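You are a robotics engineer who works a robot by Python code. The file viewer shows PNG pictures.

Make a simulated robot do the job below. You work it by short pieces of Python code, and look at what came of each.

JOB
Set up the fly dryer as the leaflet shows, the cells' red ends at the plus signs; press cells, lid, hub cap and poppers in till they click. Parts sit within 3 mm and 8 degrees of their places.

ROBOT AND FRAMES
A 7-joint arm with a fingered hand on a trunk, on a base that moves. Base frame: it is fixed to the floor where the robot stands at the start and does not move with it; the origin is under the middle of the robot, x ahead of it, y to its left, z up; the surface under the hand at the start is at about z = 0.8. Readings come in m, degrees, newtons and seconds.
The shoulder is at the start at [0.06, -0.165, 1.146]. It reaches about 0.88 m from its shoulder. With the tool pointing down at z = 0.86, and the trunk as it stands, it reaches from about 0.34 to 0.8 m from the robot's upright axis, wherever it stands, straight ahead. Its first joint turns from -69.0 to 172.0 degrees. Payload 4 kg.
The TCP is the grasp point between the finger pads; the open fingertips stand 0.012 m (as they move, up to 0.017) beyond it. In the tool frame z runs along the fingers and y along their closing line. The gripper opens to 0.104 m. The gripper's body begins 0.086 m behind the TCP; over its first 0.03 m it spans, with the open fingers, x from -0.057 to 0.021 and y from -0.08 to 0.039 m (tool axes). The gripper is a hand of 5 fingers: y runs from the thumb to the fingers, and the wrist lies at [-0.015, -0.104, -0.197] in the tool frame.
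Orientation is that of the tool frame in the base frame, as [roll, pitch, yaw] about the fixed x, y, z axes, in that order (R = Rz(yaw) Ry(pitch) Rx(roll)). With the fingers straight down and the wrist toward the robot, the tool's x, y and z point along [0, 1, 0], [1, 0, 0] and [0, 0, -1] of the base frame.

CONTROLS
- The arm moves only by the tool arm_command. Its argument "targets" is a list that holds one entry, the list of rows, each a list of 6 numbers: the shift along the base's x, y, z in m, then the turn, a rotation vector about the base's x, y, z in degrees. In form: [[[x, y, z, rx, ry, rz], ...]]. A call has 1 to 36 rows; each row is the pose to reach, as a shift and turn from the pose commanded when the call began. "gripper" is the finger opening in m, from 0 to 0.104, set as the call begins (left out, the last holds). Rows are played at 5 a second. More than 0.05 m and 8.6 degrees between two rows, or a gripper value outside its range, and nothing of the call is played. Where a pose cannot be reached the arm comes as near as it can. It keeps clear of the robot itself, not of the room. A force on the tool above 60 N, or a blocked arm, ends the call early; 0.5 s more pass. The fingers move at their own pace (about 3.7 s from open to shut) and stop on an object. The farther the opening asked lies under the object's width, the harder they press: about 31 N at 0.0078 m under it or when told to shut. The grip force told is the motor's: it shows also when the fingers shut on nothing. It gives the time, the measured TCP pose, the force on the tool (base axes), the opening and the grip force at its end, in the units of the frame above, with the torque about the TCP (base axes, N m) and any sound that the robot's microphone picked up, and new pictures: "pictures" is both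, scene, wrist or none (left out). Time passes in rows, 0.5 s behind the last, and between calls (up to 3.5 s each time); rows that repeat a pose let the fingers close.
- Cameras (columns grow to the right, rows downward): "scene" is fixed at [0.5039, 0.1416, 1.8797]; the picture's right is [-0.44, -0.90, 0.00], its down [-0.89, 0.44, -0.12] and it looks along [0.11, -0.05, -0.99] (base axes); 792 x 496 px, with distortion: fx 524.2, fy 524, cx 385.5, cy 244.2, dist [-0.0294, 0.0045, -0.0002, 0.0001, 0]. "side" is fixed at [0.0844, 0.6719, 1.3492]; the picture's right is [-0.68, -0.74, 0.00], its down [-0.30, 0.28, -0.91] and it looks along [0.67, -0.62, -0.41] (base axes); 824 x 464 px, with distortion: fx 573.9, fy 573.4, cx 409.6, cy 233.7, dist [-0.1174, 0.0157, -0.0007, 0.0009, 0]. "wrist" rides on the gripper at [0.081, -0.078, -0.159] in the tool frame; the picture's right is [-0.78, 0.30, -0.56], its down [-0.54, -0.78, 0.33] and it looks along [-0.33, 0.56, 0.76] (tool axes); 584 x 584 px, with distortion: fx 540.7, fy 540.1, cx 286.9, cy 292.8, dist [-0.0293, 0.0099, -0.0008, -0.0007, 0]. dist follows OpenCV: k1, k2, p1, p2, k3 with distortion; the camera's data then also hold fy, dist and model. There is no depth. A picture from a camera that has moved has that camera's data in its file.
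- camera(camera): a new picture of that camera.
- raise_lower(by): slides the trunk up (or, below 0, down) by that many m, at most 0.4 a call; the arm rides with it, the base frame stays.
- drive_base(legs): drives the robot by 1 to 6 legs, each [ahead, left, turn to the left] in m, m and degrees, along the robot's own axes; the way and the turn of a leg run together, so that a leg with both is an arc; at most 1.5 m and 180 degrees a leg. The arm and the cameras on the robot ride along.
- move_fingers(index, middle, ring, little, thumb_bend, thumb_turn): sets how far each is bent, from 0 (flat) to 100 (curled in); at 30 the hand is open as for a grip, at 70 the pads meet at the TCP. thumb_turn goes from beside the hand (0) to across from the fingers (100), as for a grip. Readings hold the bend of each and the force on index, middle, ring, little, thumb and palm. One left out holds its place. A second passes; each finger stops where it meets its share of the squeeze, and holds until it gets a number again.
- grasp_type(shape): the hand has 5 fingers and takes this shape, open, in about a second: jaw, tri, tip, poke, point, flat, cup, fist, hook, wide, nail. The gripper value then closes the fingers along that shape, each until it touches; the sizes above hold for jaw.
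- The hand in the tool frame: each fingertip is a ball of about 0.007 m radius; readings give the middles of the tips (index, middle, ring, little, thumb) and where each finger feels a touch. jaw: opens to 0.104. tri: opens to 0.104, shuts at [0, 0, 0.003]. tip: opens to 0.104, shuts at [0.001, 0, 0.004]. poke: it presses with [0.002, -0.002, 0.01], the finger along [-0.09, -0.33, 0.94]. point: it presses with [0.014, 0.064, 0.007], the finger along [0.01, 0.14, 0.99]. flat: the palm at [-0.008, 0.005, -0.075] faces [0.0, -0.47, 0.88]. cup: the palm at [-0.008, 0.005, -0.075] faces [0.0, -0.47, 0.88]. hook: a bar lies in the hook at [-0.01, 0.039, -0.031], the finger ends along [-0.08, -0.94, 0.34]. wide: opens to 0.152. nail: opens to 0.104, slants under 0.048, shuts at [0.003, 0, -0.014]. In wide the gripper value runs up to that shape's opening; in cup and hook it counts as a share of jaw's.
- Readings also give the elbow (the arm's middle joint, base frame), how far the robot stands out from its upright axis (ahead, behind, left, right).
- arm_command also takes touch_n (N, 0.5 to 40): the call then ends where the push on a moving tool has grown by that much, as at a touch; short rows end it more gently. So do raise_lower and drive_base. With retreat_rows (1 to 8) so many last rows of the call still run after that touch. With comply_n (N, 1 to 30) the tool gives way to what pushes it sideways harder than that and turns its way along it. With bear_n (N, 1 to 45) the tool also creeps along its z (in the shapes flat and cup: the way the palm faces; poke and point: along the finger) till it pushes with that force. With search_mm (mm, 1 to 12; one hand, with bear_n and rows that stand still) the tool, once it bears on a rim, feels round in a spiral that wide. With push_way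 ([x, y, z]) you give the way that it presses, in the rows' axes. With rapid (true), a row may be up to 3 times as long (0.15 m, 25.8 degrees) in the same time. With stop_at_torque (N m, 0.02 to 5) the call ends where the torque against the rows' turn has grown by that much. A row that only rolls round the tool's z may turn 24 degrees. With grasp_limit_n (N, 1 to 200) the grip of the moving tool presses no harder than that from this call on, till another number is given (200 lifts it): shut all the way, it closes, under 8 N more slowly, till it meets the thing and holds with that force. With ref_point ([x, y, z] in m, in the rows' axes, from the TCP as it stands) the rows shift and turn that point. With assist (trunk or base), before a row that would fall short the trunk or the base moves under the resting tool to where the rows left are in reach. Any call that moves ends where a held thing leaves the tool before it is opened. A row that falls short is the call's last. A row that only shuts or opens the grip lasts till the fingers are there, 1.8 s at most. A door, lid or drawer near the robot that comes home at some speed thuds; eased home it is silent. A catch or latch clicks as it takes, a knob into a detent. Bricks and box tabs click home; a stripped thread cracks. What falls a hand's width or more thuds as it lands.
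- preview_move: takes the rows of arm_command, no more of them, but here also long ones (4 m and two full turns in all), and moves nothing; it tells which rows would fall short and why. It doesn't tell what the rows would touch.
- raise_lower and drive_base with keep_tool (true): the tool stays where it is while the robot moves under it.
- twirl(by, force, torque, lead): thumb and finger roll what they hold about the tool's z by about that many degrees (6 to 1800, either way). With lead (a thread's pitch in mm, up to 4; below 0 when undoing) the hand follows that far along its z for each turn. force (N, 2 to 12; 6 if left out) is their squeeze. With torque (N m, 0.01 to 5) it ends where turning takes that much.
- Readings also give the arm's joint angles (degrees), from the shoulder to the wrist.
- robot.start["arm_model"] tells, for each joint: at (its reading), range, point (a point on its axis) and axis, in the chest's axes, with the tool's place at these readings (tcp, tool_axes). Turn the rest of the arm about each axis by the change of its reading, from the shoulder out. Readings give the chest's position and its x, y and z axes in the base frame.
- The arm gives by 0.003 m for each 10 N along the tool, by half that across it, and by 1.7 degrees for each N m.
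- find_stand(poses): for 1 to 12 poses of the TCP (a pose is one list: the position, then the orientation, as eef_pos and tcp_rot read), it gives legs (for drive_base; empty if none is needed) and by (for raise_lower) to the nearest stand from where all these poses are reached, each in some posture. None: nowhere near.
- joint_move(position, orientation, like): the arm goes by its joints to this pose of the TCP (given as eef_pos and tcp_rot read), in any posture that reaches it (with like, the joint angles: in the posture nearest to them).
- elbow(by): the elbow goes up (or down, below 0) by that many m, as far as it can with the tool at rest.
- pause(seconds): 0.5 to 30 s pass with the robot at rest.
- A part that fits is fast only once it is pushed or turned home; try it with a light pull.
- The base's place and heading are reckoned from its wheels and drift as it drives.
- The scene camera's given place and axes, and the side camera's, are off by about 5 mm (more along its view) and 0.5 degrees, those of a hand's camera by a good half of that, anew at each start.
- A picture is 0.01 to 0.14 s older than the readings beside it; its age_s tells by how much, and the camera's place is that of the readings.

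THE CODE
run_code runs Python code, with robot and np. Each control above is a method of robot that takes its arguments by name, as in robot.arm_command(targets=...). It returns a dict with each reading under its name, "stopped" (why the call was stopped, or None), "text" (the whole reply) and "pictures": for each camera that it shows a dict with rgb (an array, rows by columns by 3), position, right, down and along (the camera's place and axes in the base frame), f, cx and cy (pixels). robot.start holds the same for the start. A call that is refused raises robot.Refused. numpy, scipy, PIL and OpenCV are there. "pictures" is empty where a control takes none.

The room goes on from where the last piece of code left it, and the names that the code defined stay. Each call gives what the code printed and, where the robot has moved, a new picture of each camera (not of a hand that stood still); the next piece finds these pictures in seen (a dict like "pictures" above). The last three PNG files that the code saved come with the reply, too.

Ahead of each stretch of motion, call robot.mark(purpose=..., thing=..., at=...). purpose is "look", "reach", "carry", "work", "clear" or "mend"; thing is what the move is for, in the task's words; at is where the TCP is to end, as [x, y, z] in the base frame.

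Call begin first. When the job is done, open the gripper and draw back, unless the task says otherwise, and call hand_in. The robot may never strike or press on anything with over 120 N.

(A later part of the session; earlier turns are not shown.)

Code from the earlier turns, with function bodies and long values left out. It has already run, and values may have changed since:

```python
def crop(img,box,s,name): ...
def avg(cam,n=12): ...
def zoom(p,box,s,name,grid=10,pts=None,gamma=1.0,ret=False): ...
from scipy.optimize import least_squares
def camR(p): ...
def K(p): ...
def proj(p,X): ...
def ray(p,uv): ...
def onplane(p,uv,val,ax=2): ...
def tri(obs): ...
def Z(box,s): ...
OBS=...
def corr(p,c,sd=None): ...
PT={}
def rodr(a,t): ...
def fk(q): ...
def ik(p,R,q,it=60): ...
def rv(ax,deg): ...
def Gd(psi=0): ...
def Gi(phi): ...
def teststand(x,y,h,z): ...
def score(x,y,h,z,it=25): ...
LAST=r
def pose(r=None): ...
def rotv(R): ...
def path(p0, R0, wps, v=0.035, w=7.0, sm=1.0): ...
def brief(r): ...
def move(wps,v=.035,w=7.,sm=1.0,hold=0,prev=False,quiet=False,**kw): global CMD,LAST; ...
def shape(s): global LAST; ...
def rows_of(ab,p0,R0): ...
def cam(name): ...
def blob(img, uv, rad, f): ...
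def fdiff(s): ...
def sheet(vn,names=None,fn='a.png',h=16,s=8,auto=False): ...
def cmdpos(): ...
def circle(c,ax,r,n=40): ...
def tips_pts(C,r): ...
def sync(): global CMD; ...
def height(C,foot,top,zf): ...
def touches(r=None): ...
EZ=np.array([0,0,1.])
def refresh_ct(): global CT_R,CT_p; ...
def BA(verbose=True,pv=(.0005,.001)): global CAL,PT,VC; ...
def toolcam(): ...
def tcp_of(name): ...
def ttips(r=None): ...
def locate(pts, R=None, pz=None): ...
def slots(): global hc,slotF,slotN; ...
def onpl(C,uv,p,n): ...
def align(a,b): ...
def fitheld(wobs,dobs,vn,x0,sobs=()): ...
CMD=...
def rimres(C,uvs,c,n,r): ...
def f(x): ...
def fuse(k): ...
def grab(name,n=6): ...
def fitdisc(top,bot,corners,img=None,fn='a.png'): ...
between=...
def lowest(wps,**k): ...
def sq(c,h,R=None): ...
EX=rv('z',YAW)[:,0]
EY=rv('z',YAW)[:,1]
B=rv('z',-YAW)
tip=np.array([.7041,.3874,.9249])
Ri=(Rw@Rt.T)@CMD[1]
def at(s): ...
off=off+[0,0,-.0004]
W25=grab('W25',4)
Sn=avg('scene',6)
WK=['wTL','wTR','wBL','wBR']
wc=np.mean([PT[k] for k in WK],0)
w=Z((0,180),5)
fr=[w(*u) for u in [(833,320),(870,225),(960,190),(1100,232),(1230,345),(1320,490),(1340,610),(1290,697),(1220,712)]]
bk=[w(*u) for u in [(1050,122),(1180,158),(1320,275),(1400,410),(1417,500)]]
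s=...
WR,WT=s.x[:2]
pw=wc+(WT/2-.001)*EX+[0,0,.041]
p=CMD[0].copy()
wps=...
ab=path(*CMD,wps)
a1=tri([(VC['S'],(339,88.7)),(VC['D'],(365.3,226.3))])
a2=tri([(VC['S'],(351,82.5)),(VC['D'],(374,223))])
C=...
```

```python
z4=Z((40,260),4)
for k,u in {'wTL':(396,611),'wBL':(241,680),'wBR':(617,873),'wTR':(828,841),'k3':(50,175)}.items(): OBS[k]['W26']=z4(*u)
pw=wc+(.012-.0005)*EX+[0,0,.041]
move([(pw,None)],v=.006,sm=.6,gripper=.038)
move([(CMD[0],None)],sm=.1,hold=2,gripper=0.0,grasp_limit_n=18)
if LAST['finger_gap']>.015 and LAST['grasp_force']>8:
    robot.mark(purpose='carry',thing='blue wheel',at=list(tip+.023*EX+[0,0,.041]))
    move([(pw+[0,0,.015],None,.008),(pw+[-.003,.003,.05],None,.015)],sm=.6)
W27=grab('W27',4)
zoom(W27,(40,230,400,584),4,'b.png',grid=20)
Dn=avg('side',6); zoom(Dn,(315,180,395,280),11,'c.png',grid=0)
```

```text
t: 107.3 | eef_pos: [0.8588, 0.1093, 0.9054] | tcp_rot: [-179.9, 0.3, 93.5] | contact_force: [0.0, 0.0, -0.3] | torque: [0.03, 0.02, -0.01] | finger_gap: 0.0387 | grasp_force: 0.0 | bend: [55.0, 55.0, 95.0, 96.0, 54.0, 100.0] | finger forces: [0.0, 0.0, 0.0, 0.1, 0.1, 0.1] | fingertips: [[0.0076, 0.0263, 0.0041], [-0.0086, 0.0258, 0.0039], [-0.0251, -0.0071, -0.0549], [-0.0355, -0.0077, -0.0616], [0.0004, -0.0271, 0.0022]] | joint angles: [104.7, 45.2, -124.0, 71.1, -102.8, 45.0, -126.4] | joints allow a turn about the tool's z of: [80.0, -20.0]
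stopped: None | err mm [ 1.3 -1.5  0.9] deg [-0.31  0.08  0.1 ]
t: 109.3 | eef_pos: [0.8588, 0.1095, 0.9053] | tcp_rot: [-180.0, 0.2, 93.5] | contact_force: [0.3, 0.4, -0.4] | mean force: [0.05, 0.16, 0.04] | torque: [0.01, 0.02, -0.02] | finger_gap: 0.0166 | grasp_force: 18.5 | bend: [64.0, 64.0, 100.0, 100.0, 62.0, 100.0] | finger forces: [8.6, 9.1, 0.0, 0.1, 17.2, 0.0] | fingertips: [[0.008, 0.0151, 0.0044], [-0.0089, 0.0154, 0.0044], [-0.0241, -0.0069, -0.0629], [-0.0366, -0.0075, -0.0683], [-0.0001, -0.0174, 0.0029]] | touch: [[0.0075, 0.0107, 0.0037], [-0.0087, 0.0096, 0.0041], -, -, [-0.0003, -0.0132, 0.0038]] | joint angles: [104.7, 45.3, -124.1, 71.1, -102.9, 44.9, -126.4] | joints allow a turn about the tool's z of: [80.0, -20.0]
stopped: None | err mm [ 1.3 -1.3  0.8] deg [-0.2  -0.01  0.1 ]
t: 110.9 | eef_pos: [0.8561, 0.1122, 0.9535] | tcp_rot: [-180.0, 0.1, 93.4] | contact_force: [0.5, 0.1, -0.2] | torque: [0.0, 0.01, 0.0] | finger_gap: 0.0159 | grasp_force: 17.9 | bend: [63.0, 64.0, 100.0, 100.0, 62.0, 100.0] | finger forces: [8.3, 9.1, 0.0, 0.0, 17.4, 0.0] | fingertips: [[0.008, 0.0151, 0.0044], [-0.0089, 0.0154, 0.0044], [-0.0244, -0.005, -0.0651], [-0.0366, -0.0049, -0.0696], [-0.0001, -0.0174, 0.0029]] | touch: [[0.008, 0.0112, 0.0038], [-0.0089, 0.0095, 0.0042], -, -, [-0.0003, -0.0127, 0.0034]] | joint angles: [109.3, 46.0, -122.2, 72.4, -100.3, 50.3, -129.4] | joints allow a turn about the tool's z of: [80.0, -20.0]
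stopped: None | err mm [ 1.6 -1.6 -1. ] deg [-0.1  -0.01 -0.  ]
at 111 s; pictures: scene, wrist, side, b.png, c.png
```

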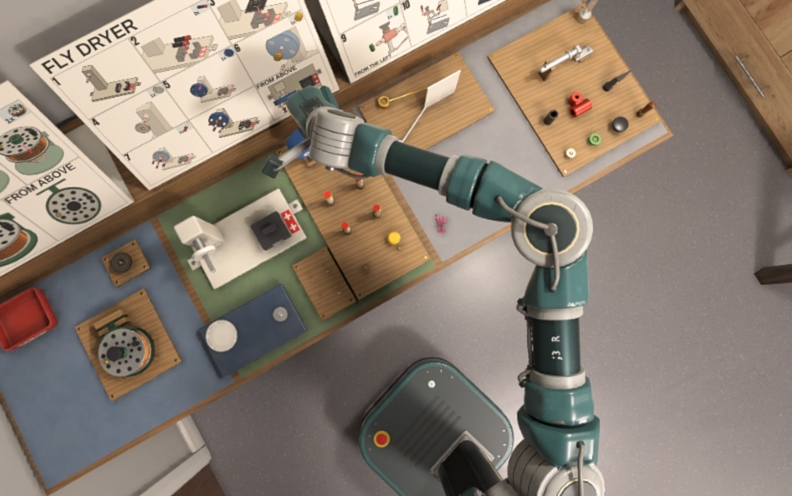

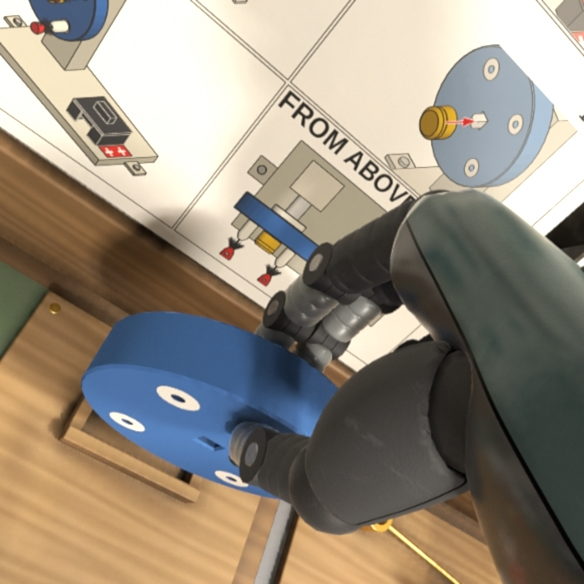

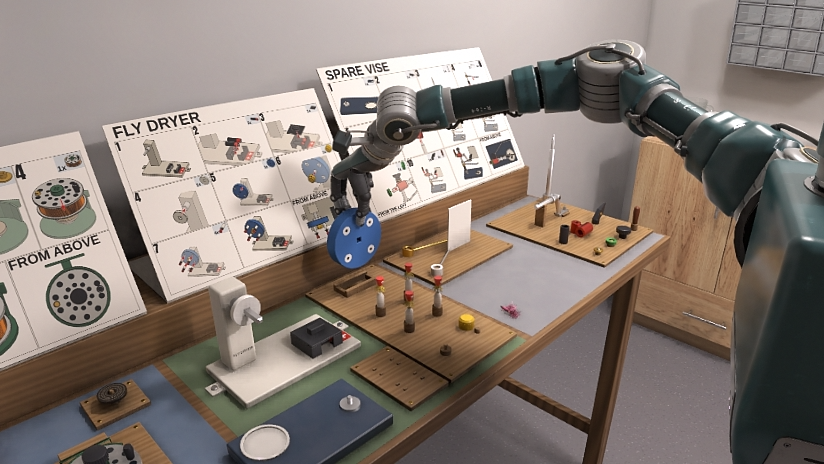

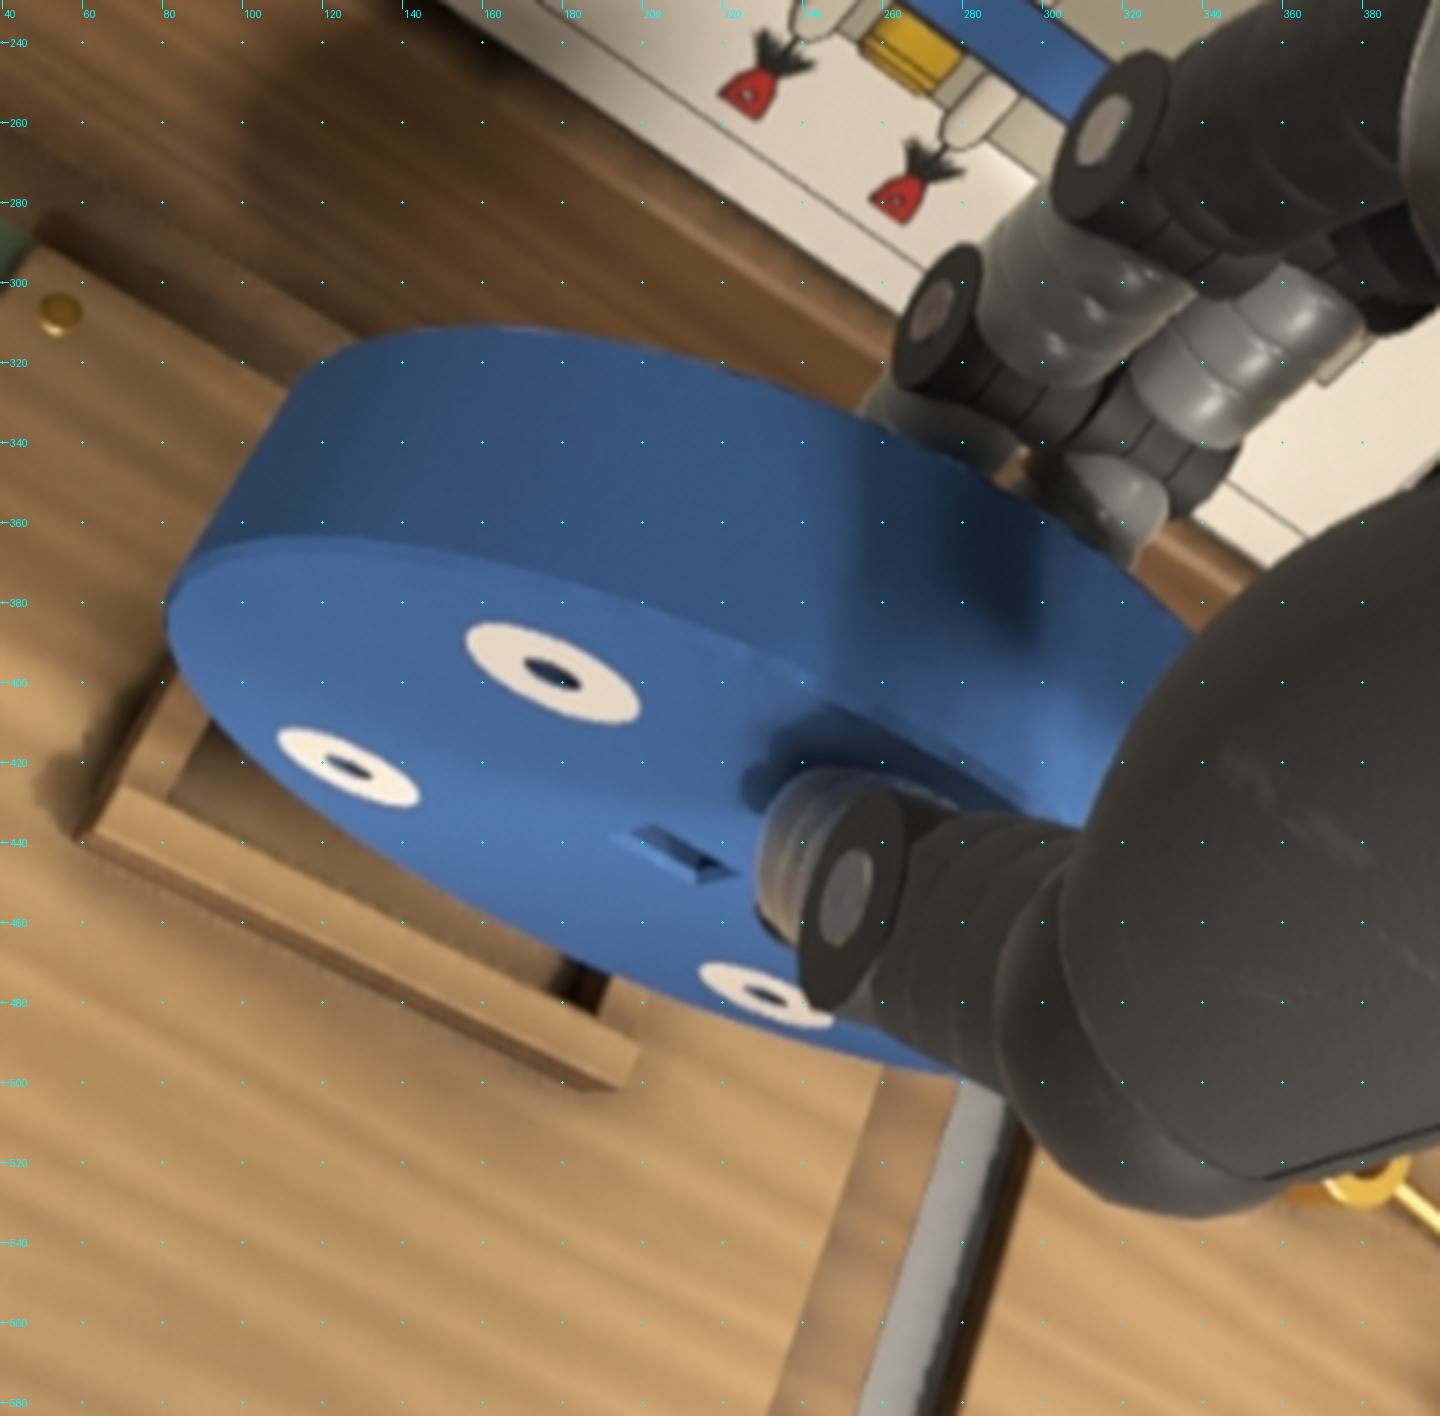

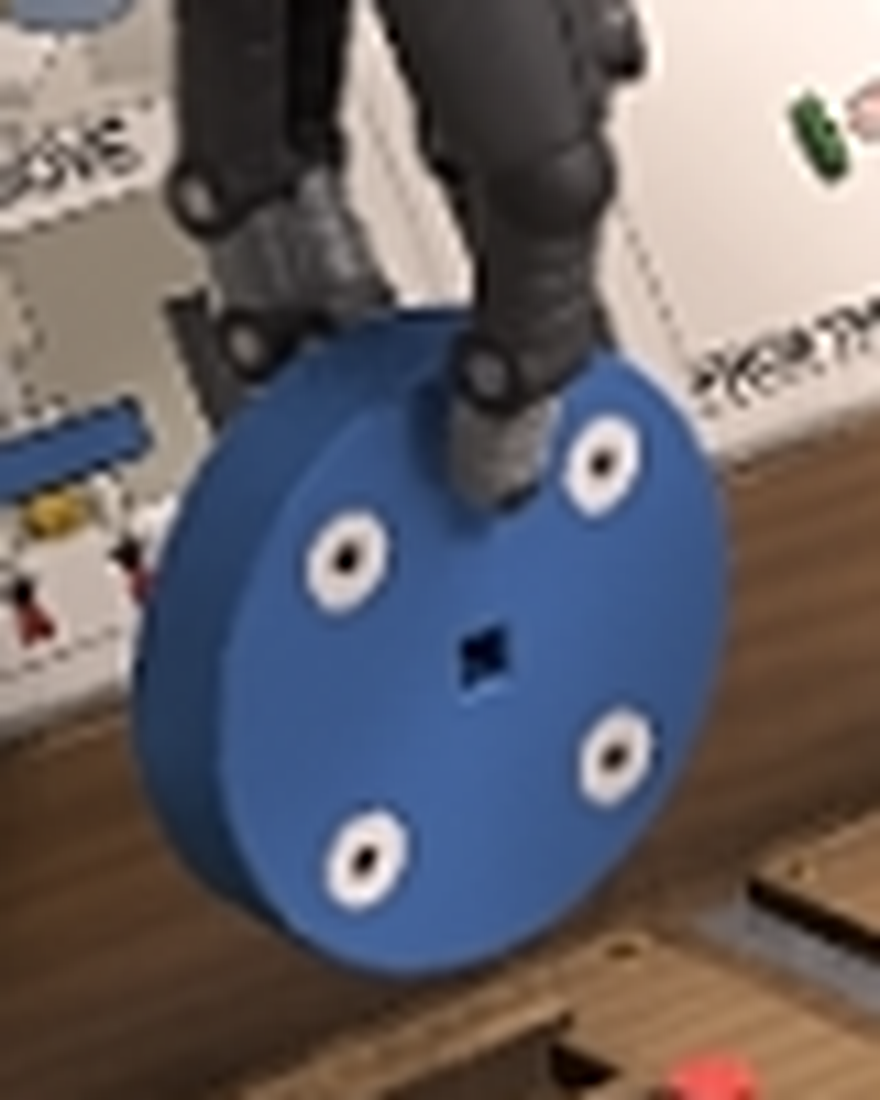

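```python
WM={'TL':(.027,0,-.027),'TR':(-.027,0,-.027),'BL':(.027,0,.027),'BR':(-.027,0,.027)}
z4=Z((40,230),4); zd=Z((315,180),11)
wp_,wR=fitheld([(WM['TL'],z4(553,674)),(WM['BL'],z4(349,767)),(WM['BR'],z4(766,995))],[(WM['TL'],zd(347,560)),(WM['TR'],zd(602,465)),(WM['BL'],zd(365,860)),(WM['BR'],zd(614,756))],'W27',[0,-.013,.041])
Rw=Gd(0)@wR.T; hb=wp_+wR@[0,.0245,0]
pre=tip-.03*EX-Rw@hb; print(pre)
wps=[((.83,.205,.992),Rw),((.70,.262,.985),None),((.655,.30,.975),None),(pre,None,.02)]
if np.linalg.norm(rotv(wR))<6:
    move(wps,prev=True); move(wps,sm=.8)
W28=grab('W28',4); C=cam('W28')
zoom(W28,(40,200,400,560),4,'b.png',grid=20,pts=proj(C,[PT['scrL']]))
Dn=avg('side',8); zoom(Dn,(215,265,335,385),10,'c.png',grid=0)
Sn=avg('scene',8); zoom(Sn,(160,225,280,335),9,'a.png',grid=0)
```

```text
held [-0.0007 -0.0137  0.0407] rot [ 0.0194 -0.3864  1.321 ] sd [0.3 0.3 0.8] [0.3 0.2 0.3] res [-0.1 -0.   0.2  0.1 -0.2 -0.2 -0.  -0.2  0.2 -0.5  0.   0.1  0.2  0.3  0.2  0.4 -0.2]
[0.6633 0.3857 0.9656]
16 rows; every row is in reach
fingertips at the last pose, as now bent (base frame): [[0.678, 0.395, 0.962], [0.679, 0.378, 0.962], [0.66, 0.36, 1.03], [0.661, 0.348, 1.035], [0.645, 0.384, 0.963]]
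t: 114.4 | eef_pos: [0.6627, 0.386, 0.9655] | tcp_rot: [180.0, -0.3, 94.7] | contact_force: [0.4, -0.4, -0.1] | torque: [0.01, 0.03, 0.02] | finger_gap: 0.0159 | grasp_force: 18.3 | bend: [64.0, 64.0, 100.0, 100.0, 62.0, 100.0] | finger forces: [8.3, 9.0, 0.1, 0.1, 17.3, 0.0] | fingertips: [[0.008, 0.0151, 0.0044], [-0.0089, 0.0154, 0.0044], [-0.0244, -0.005, -0.0651], [-0.0366, -0.0049, -0.0696], [-0.0001, -0.0174, 0.0029]] | touch: [[0.0079, 0.0109, 0.0051], [-0.0088, 0.0109, 0.0043], -, -, [-0.0004, -0.0129, 0.0037]] | joint angles: [112.5, 18.6, -117.5, 92.5, -108.0, 68.9, -85.0] | joints allow a turn about the tool's z of: [100.0, -60.0]
stopped: None | err mm [-0.6  0.3 -0.1] deg [-0.09  0.02 -0.02]
at 114 s; pictures: scene, wrist, side, b.png, c.png, a.png
```

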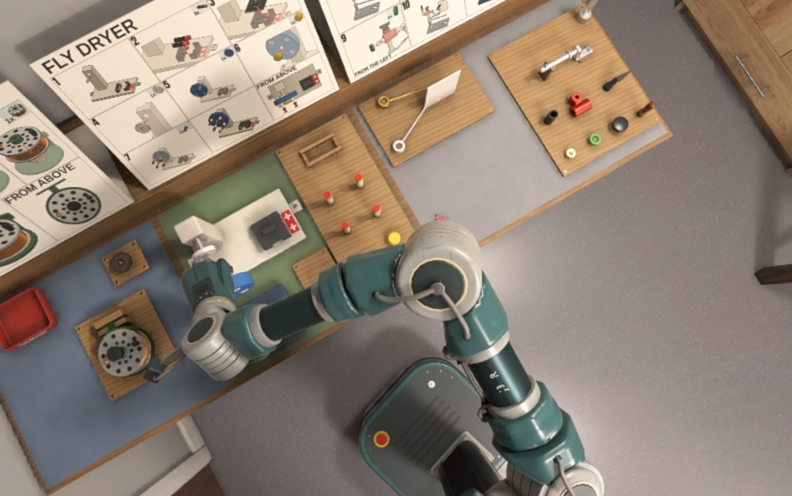

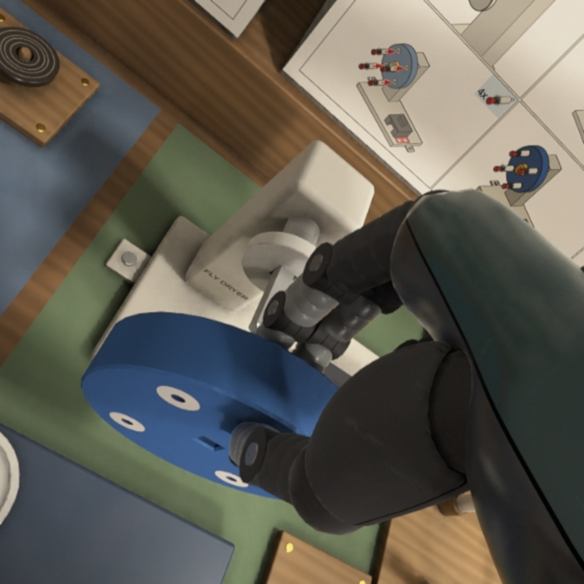

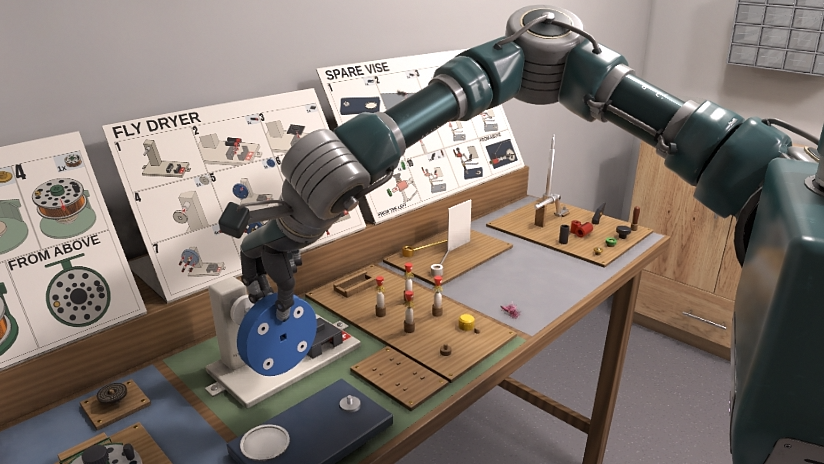

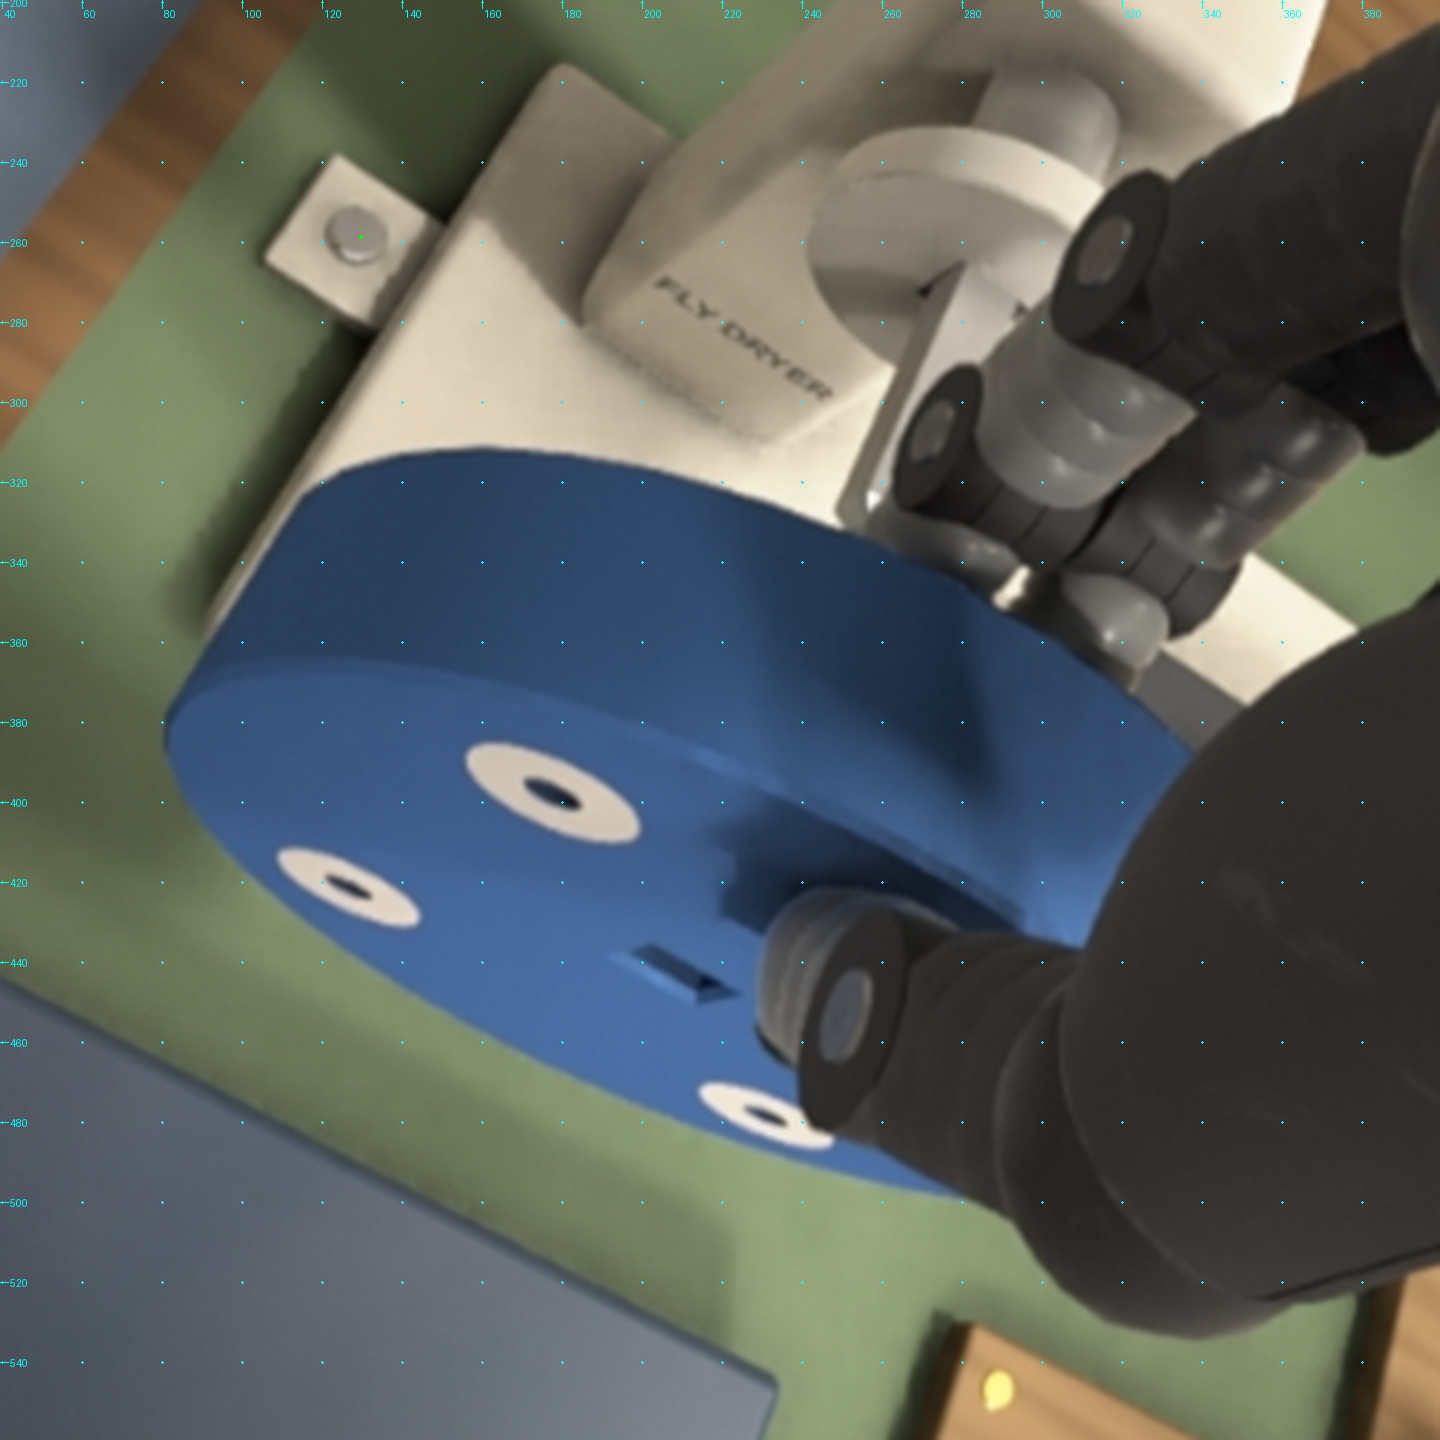

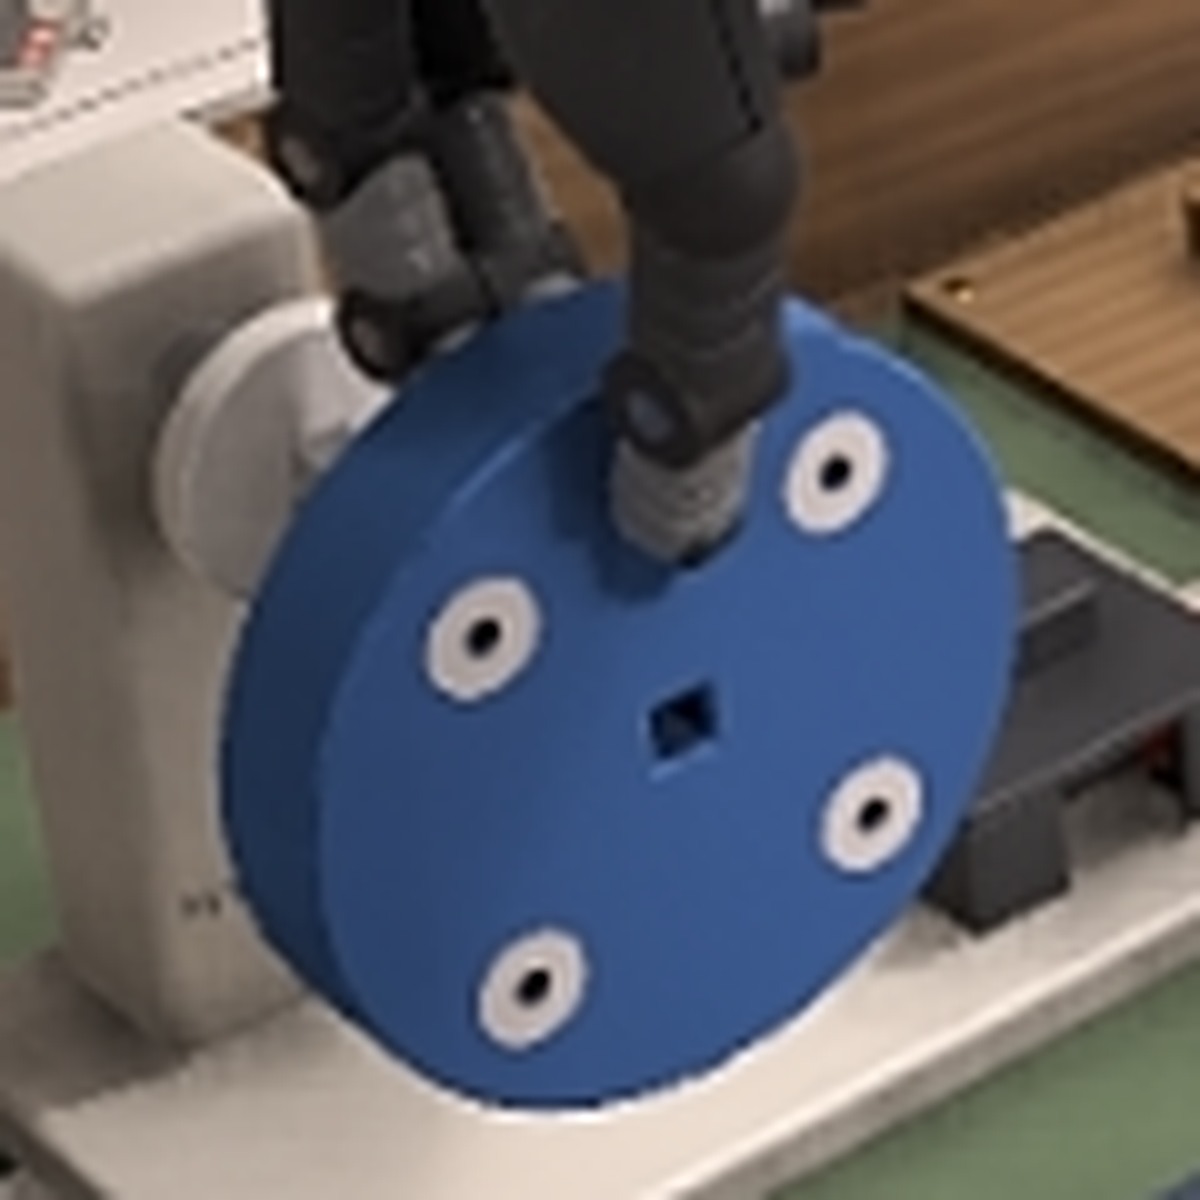

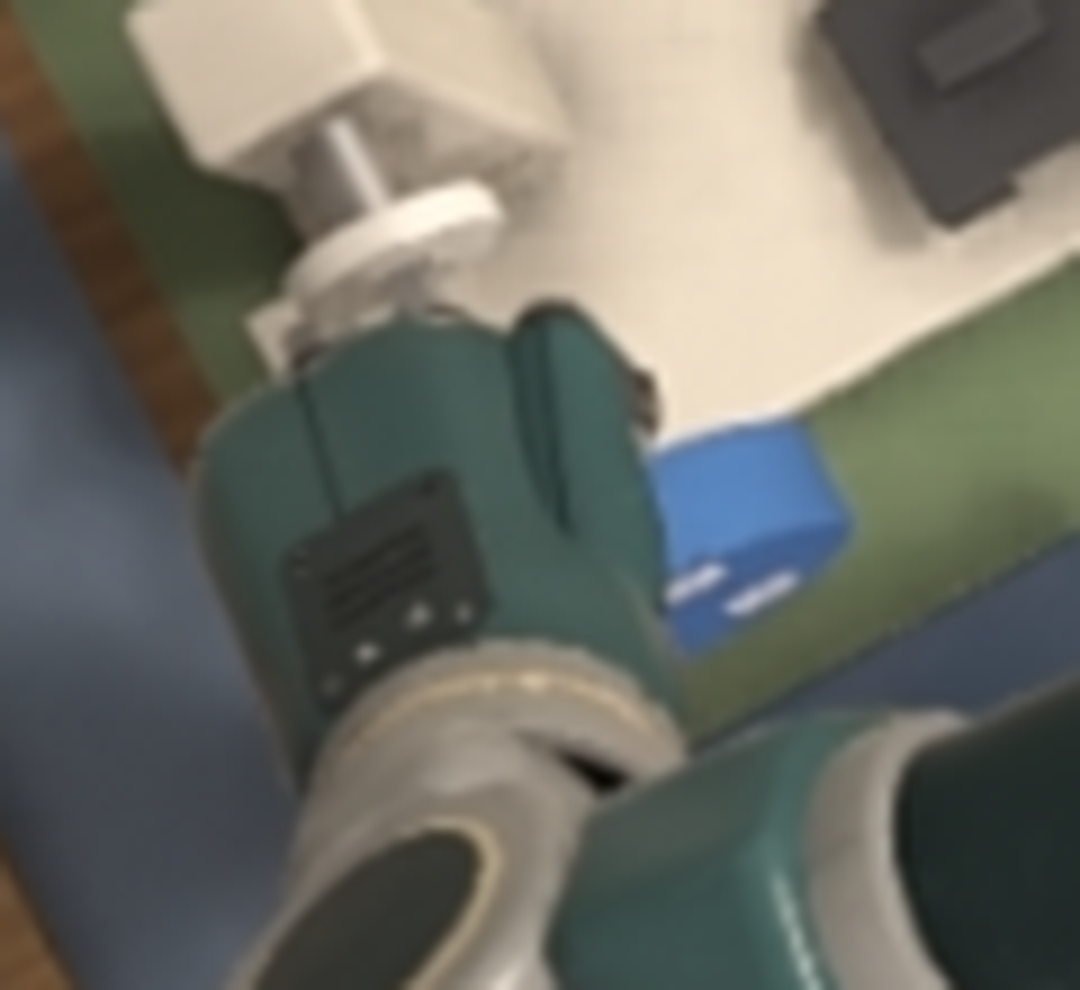

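```python
z4=Z((40,200),4); zd=Z((215,265),10); zs=Z((160,225),9)
OBS['scrL']['W28']=z4(356,232); OBS['c2']['W28']=z4(998,1390)
BA(verbose=['shaft','scrL']); TC=toolcam()
wp_,wR=fitheld([(WM['TL'],z4(553,793)),(WM['BL'],z4(349,887)),(WM['BR'],z4(766,1116))],[(WM['TL'],zd(482,638)),(WM['TR'],zd(836,471)),(WM['BL'],zd(533,988)),(WM['BR'],zd(872,813))],'W28',[0,-.013,.041],[(WM['BR'],zs(761,594))])
pt,Rt=tcp_of('W28'); hb=wp_+wR@[0,.0245,0]
print('back of hole - tip',B@(pt+Rt@hb-tip),'rot',B@rotv(Rt@wR@Gd(0).T))
print('side only',B@(np.mean([onpl(VC['D'],zd(*u),pt+Rt@wp_,EX) for u in [(482,638),(836,471),(533,988),(872,813)]],0)-tip))
print('shaft edge in this view',[B@(onplane(VC['W28'],z4(*u),tip[2]+.004)-tip) for u in [(966,266),(872,498)]],B@(onplane(VC['W28'],z4(836,508),tip[2]-.004)-tip))
Rw=Gd(0)@wR.T; off=CMD[0]-pt; Ri=(Rw@Rt.T)@CMD[1]
def at(s): return tip+s*EX-Rw@hb+off
if np.linalg.norm((B@(at(-.03)-CMD[0]))[1:])<.002:
    r=move([(at(-.004),Ri,.005),(at(.010),None,.002)],sm=.3,touch_n=4)
    W29=grab('W29',4); zoom(W29,(40,200,400,560),4,'b.png',grid=20)
```

```text
cost 74.7 n 326 W [ 1.9515 -1.0964  3.5688] [-0.2343 -0.2284 -0.1077]
{'W0': [0.1, -0.0, -0.1], 'W1': [-0.1, -0.1, 0.0], 'W2': [-0.5, 0.1, -0.6], 'W3': [-0.3, -0.1, -0.4], 'W4': [0.3, -0.2, 0.4], 'W5': [0.3, 0.0, -0.1], 'W8': [0.5, 0.4, -0.1], 'W10': [-0.0, 0.2, -0.2], 'W12': [-0.5, -0.3, 0.2], 'W13': [0.2, -0.3, 0.1], 'W16': [-0.1, 0.7, -0.1], 'W19': [-0.1, 0.1, -0.3], 'W21': [0.4, -0.4, 0.3], 'W23': [-0.1, 0.2, 0.3], 'W26': [-0.3, -0.3, -0.1], 'W28': [0.1, 0.1, 0.6]}
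scrL [0.7636 0.4482 0.8062] [0.5 0.4 0.6] {'S': [-0.0, 0.1], 'D': [-0.4, -0.2], 'W28': [0.1, 0.4]}
shaft [0.7041 0.3876 0.925 ] [0.7 0.4 0.6] {'W23': [-0.1, 0.2], 'S': [-0.1, -0.2], 'D': [0.2, 0.3]}
held [-0.0005 -0.0138  0.0401] rot [ 0.0758 -0.4539  1.4059] sd [0.3 0.3 0.7] [0.3 0.2 0.3] res [-0.2 -0.   0.1  0.1  0.1 -0.1  0.1 -0.4 -0.2  0.4 -0.  -0.2  0.1  0.3 -0.1  0.  -0.  -0.  -0. ]
back of hole - tip [-0.0304  0.0003 -0.0001] rot [-0.1235  0.0713 -0.0797]
side only [-0.0549  0.0003 -0.0001]
shaft edge in this view [array([0.0354, 0.0037, 0.004 ]), array([0.0012, 0.0029, 0.004 ])] [ 0.0023  0.0034 -0.004 ]
t: 117.3 | eef_pos: [0.7036, 0.3857, 0.9659] | tcp_rot: [-180.0, -0.2, 94.6] | contact_force: [-0.5, -0.2, -0.4] | torque: [-0.02, -0.02, -0.01] | finger_gap: 0.016 | grasp_force: 17.8 | bend: [64.0, 64.0, 100.0, 100.0, 62.0, 100.0] | finger forces: [8.4, 9.6, 0.1, 0.1, 18.1, 0.0] | fingertips: [[0.0092, 0.015, 0.0047], [-0.0089, 0.0154, 0.0044], [-0.025, -0.0038, -0.0659], [-0.0366, -0.0049, -0.0696], [-0.0001, -0.0174, 0.0029]] | touch: [[0.0087, 0.0113, 0.0042], [-0.0087, 0.0113, 0.0038], -, -, [-0.0003, -0.0131, 0.0029]] | joint angles: [110.4, 17.8, -117.2, 84.1, -106.8, 66.4, -91.9] | joints allow a turn about the tool's z of: [90.0, -50.0]
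stopped: None | err mm [-0.  -2.   0.2] deg [-0.31  0.07 -0.2 ]
at 117 s; pictures: scene, wrist, side, b.png
```

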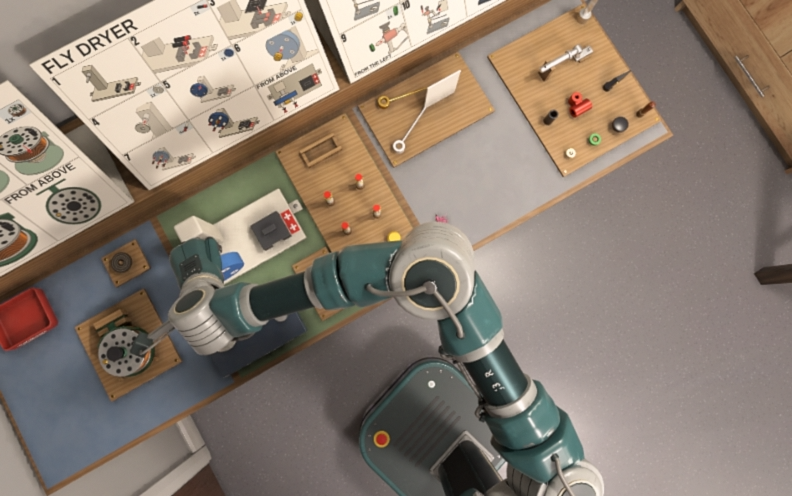

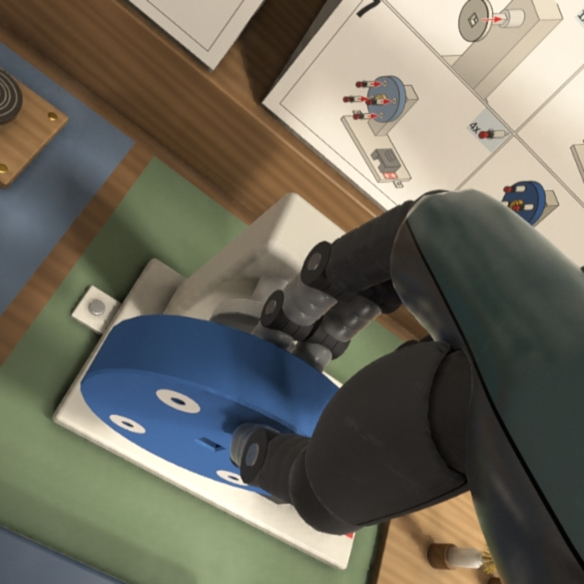

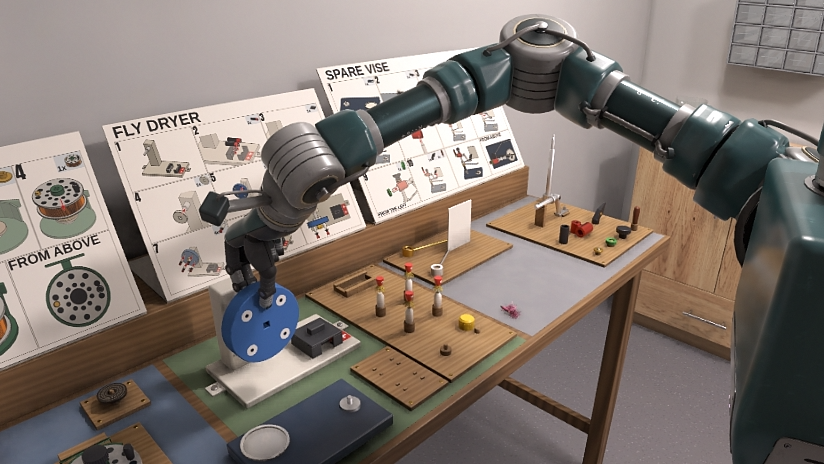

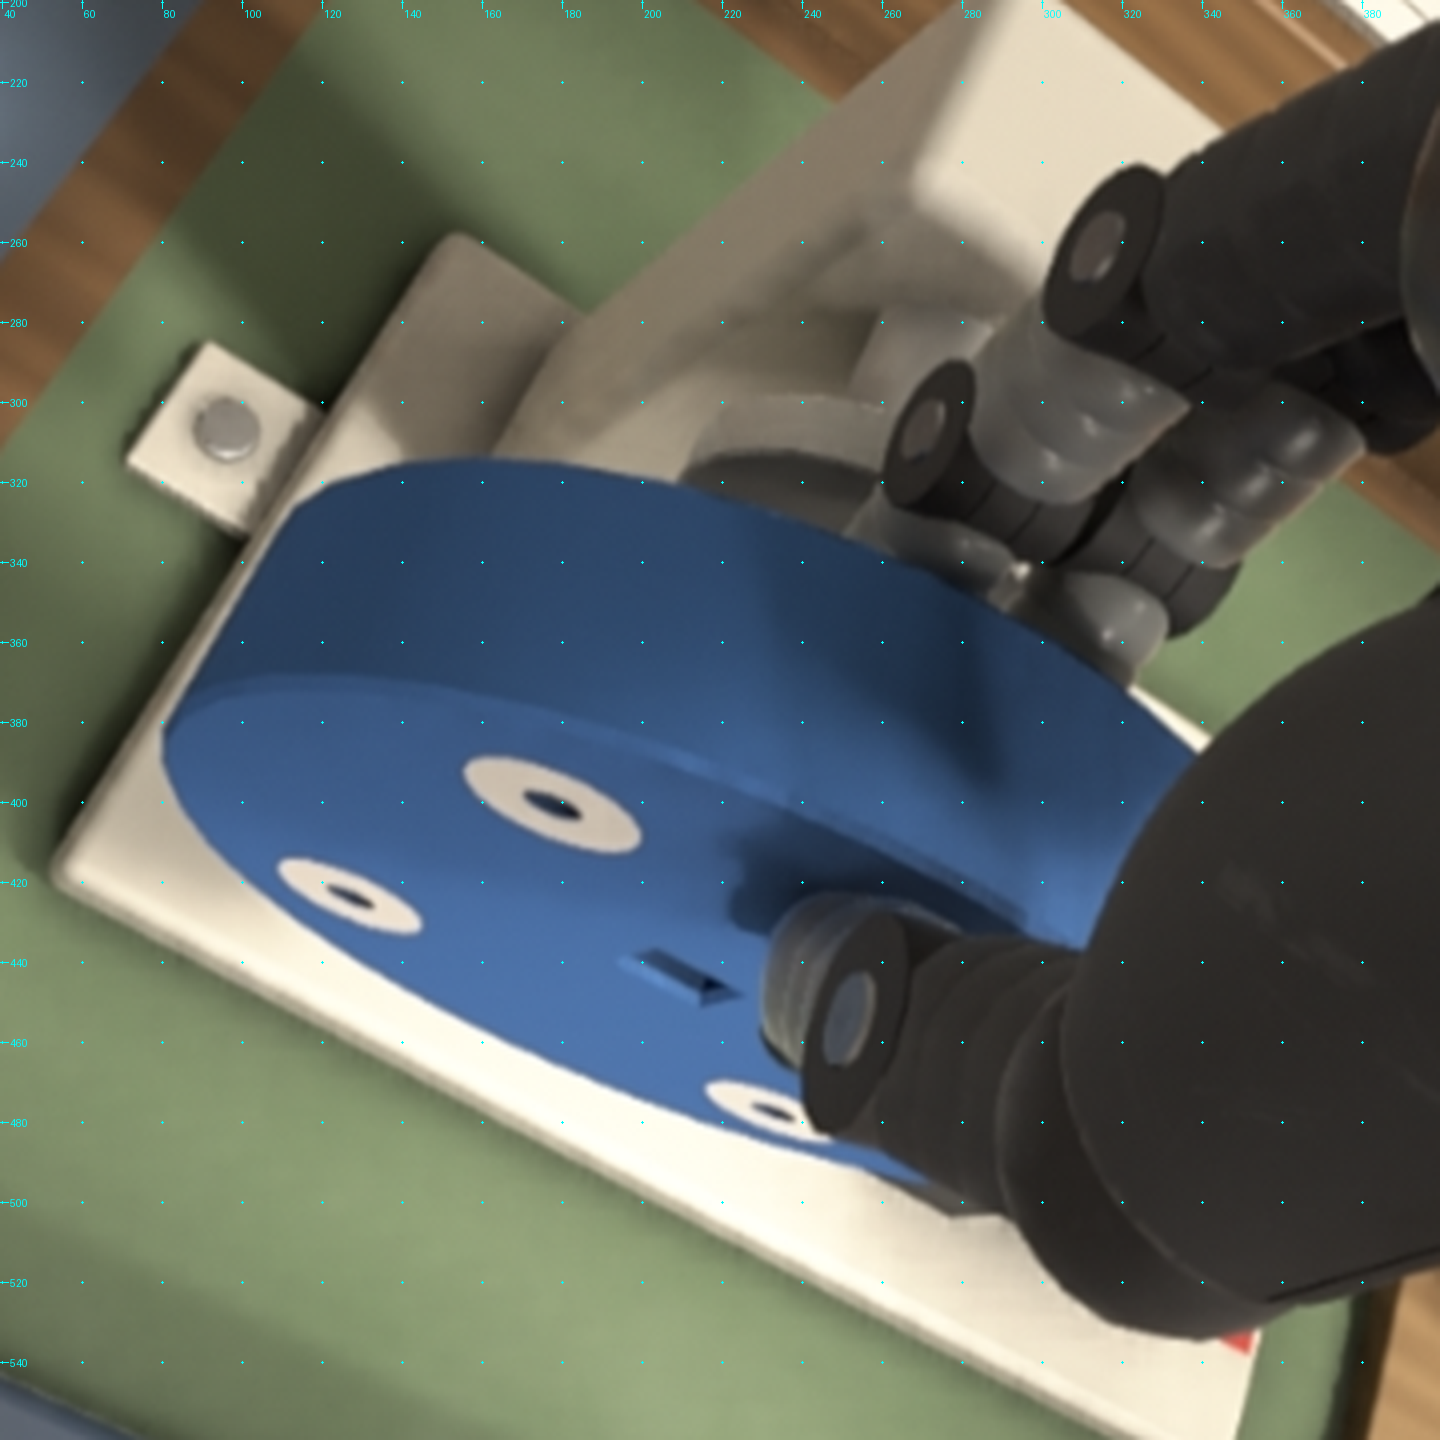

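```python
r=move([(at(.030),None,.004),(at(.039),None,.0015)],sm=.3,touch_n=5)
print('s =',(pose()[0]-at(0))@EX)
W30=grab('W30',4); zoom(W30,(40,280,360,540),4,'b.png',grid=20)
def holes(s): return np.array([tip+s*EX+a*.027*EY+b*.027*EZ for a,b in((1,1),(-1,1),(1,-1),(-1,-1))])
Dn=avg('side',8); zoom(Dn,(200,255,320,375),10,'c.png',grid=0,pts=proj(VC['D'],holes(.0102)))
```

```text
t: 120.4 | eef_pos: [0.7297, 0.3898, 0.9664] | tcp_rot: [-179.8, -0.6, 94.7] | contact_force: [-3.1, -1.2, -0.4] | torque: [-0.04, 0.08, -0.01] | finger_gap: 0.016 | grasp_force: 17.9 | bend: [64.0, 65.0, 100.0, 100.0, 62.0, 100.0] | finger forces: [7.8, 8.6, 0.1, 0.1, 19.5, 0.1] | fingertips: [[0.0092, 0.015, 0.0047], [-0.0087, 0.0148, 0.0039], [-0.025, -0.0038, -0.0659], [-0.0366, -0.0049, -0.0696], [0.0009, -0.0182, 0.0032]] | touch: [[0.0087, 0.0105, 0.004], [-0.0097, 0.0097, 0.0039], -, -, [0.0009, -0.0139, 0.0028]] | joint angles: [109.2, 16.7, -117.7, 77.7, -104.9, 63.8, -96.7] | joints allow a turn about the tool's z of: [70.0, -50.0] | stopped in row 12: the force on the tool changed by as much as was asked; the commanded pose now lies on the row's line, as far along as the tool got
stopped: stopped in row 12: the force on the tool changed by as much as was asked; the commanded pose now lies on the row's line, as far along as the tool got | err mm [-2.9  0.4  0.7] deg [ 0.07  0.3  -0.1 ]
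s = 0.03617315390104907
at 120 s; pictures: scene, wrist, side, b.png, c.png
```

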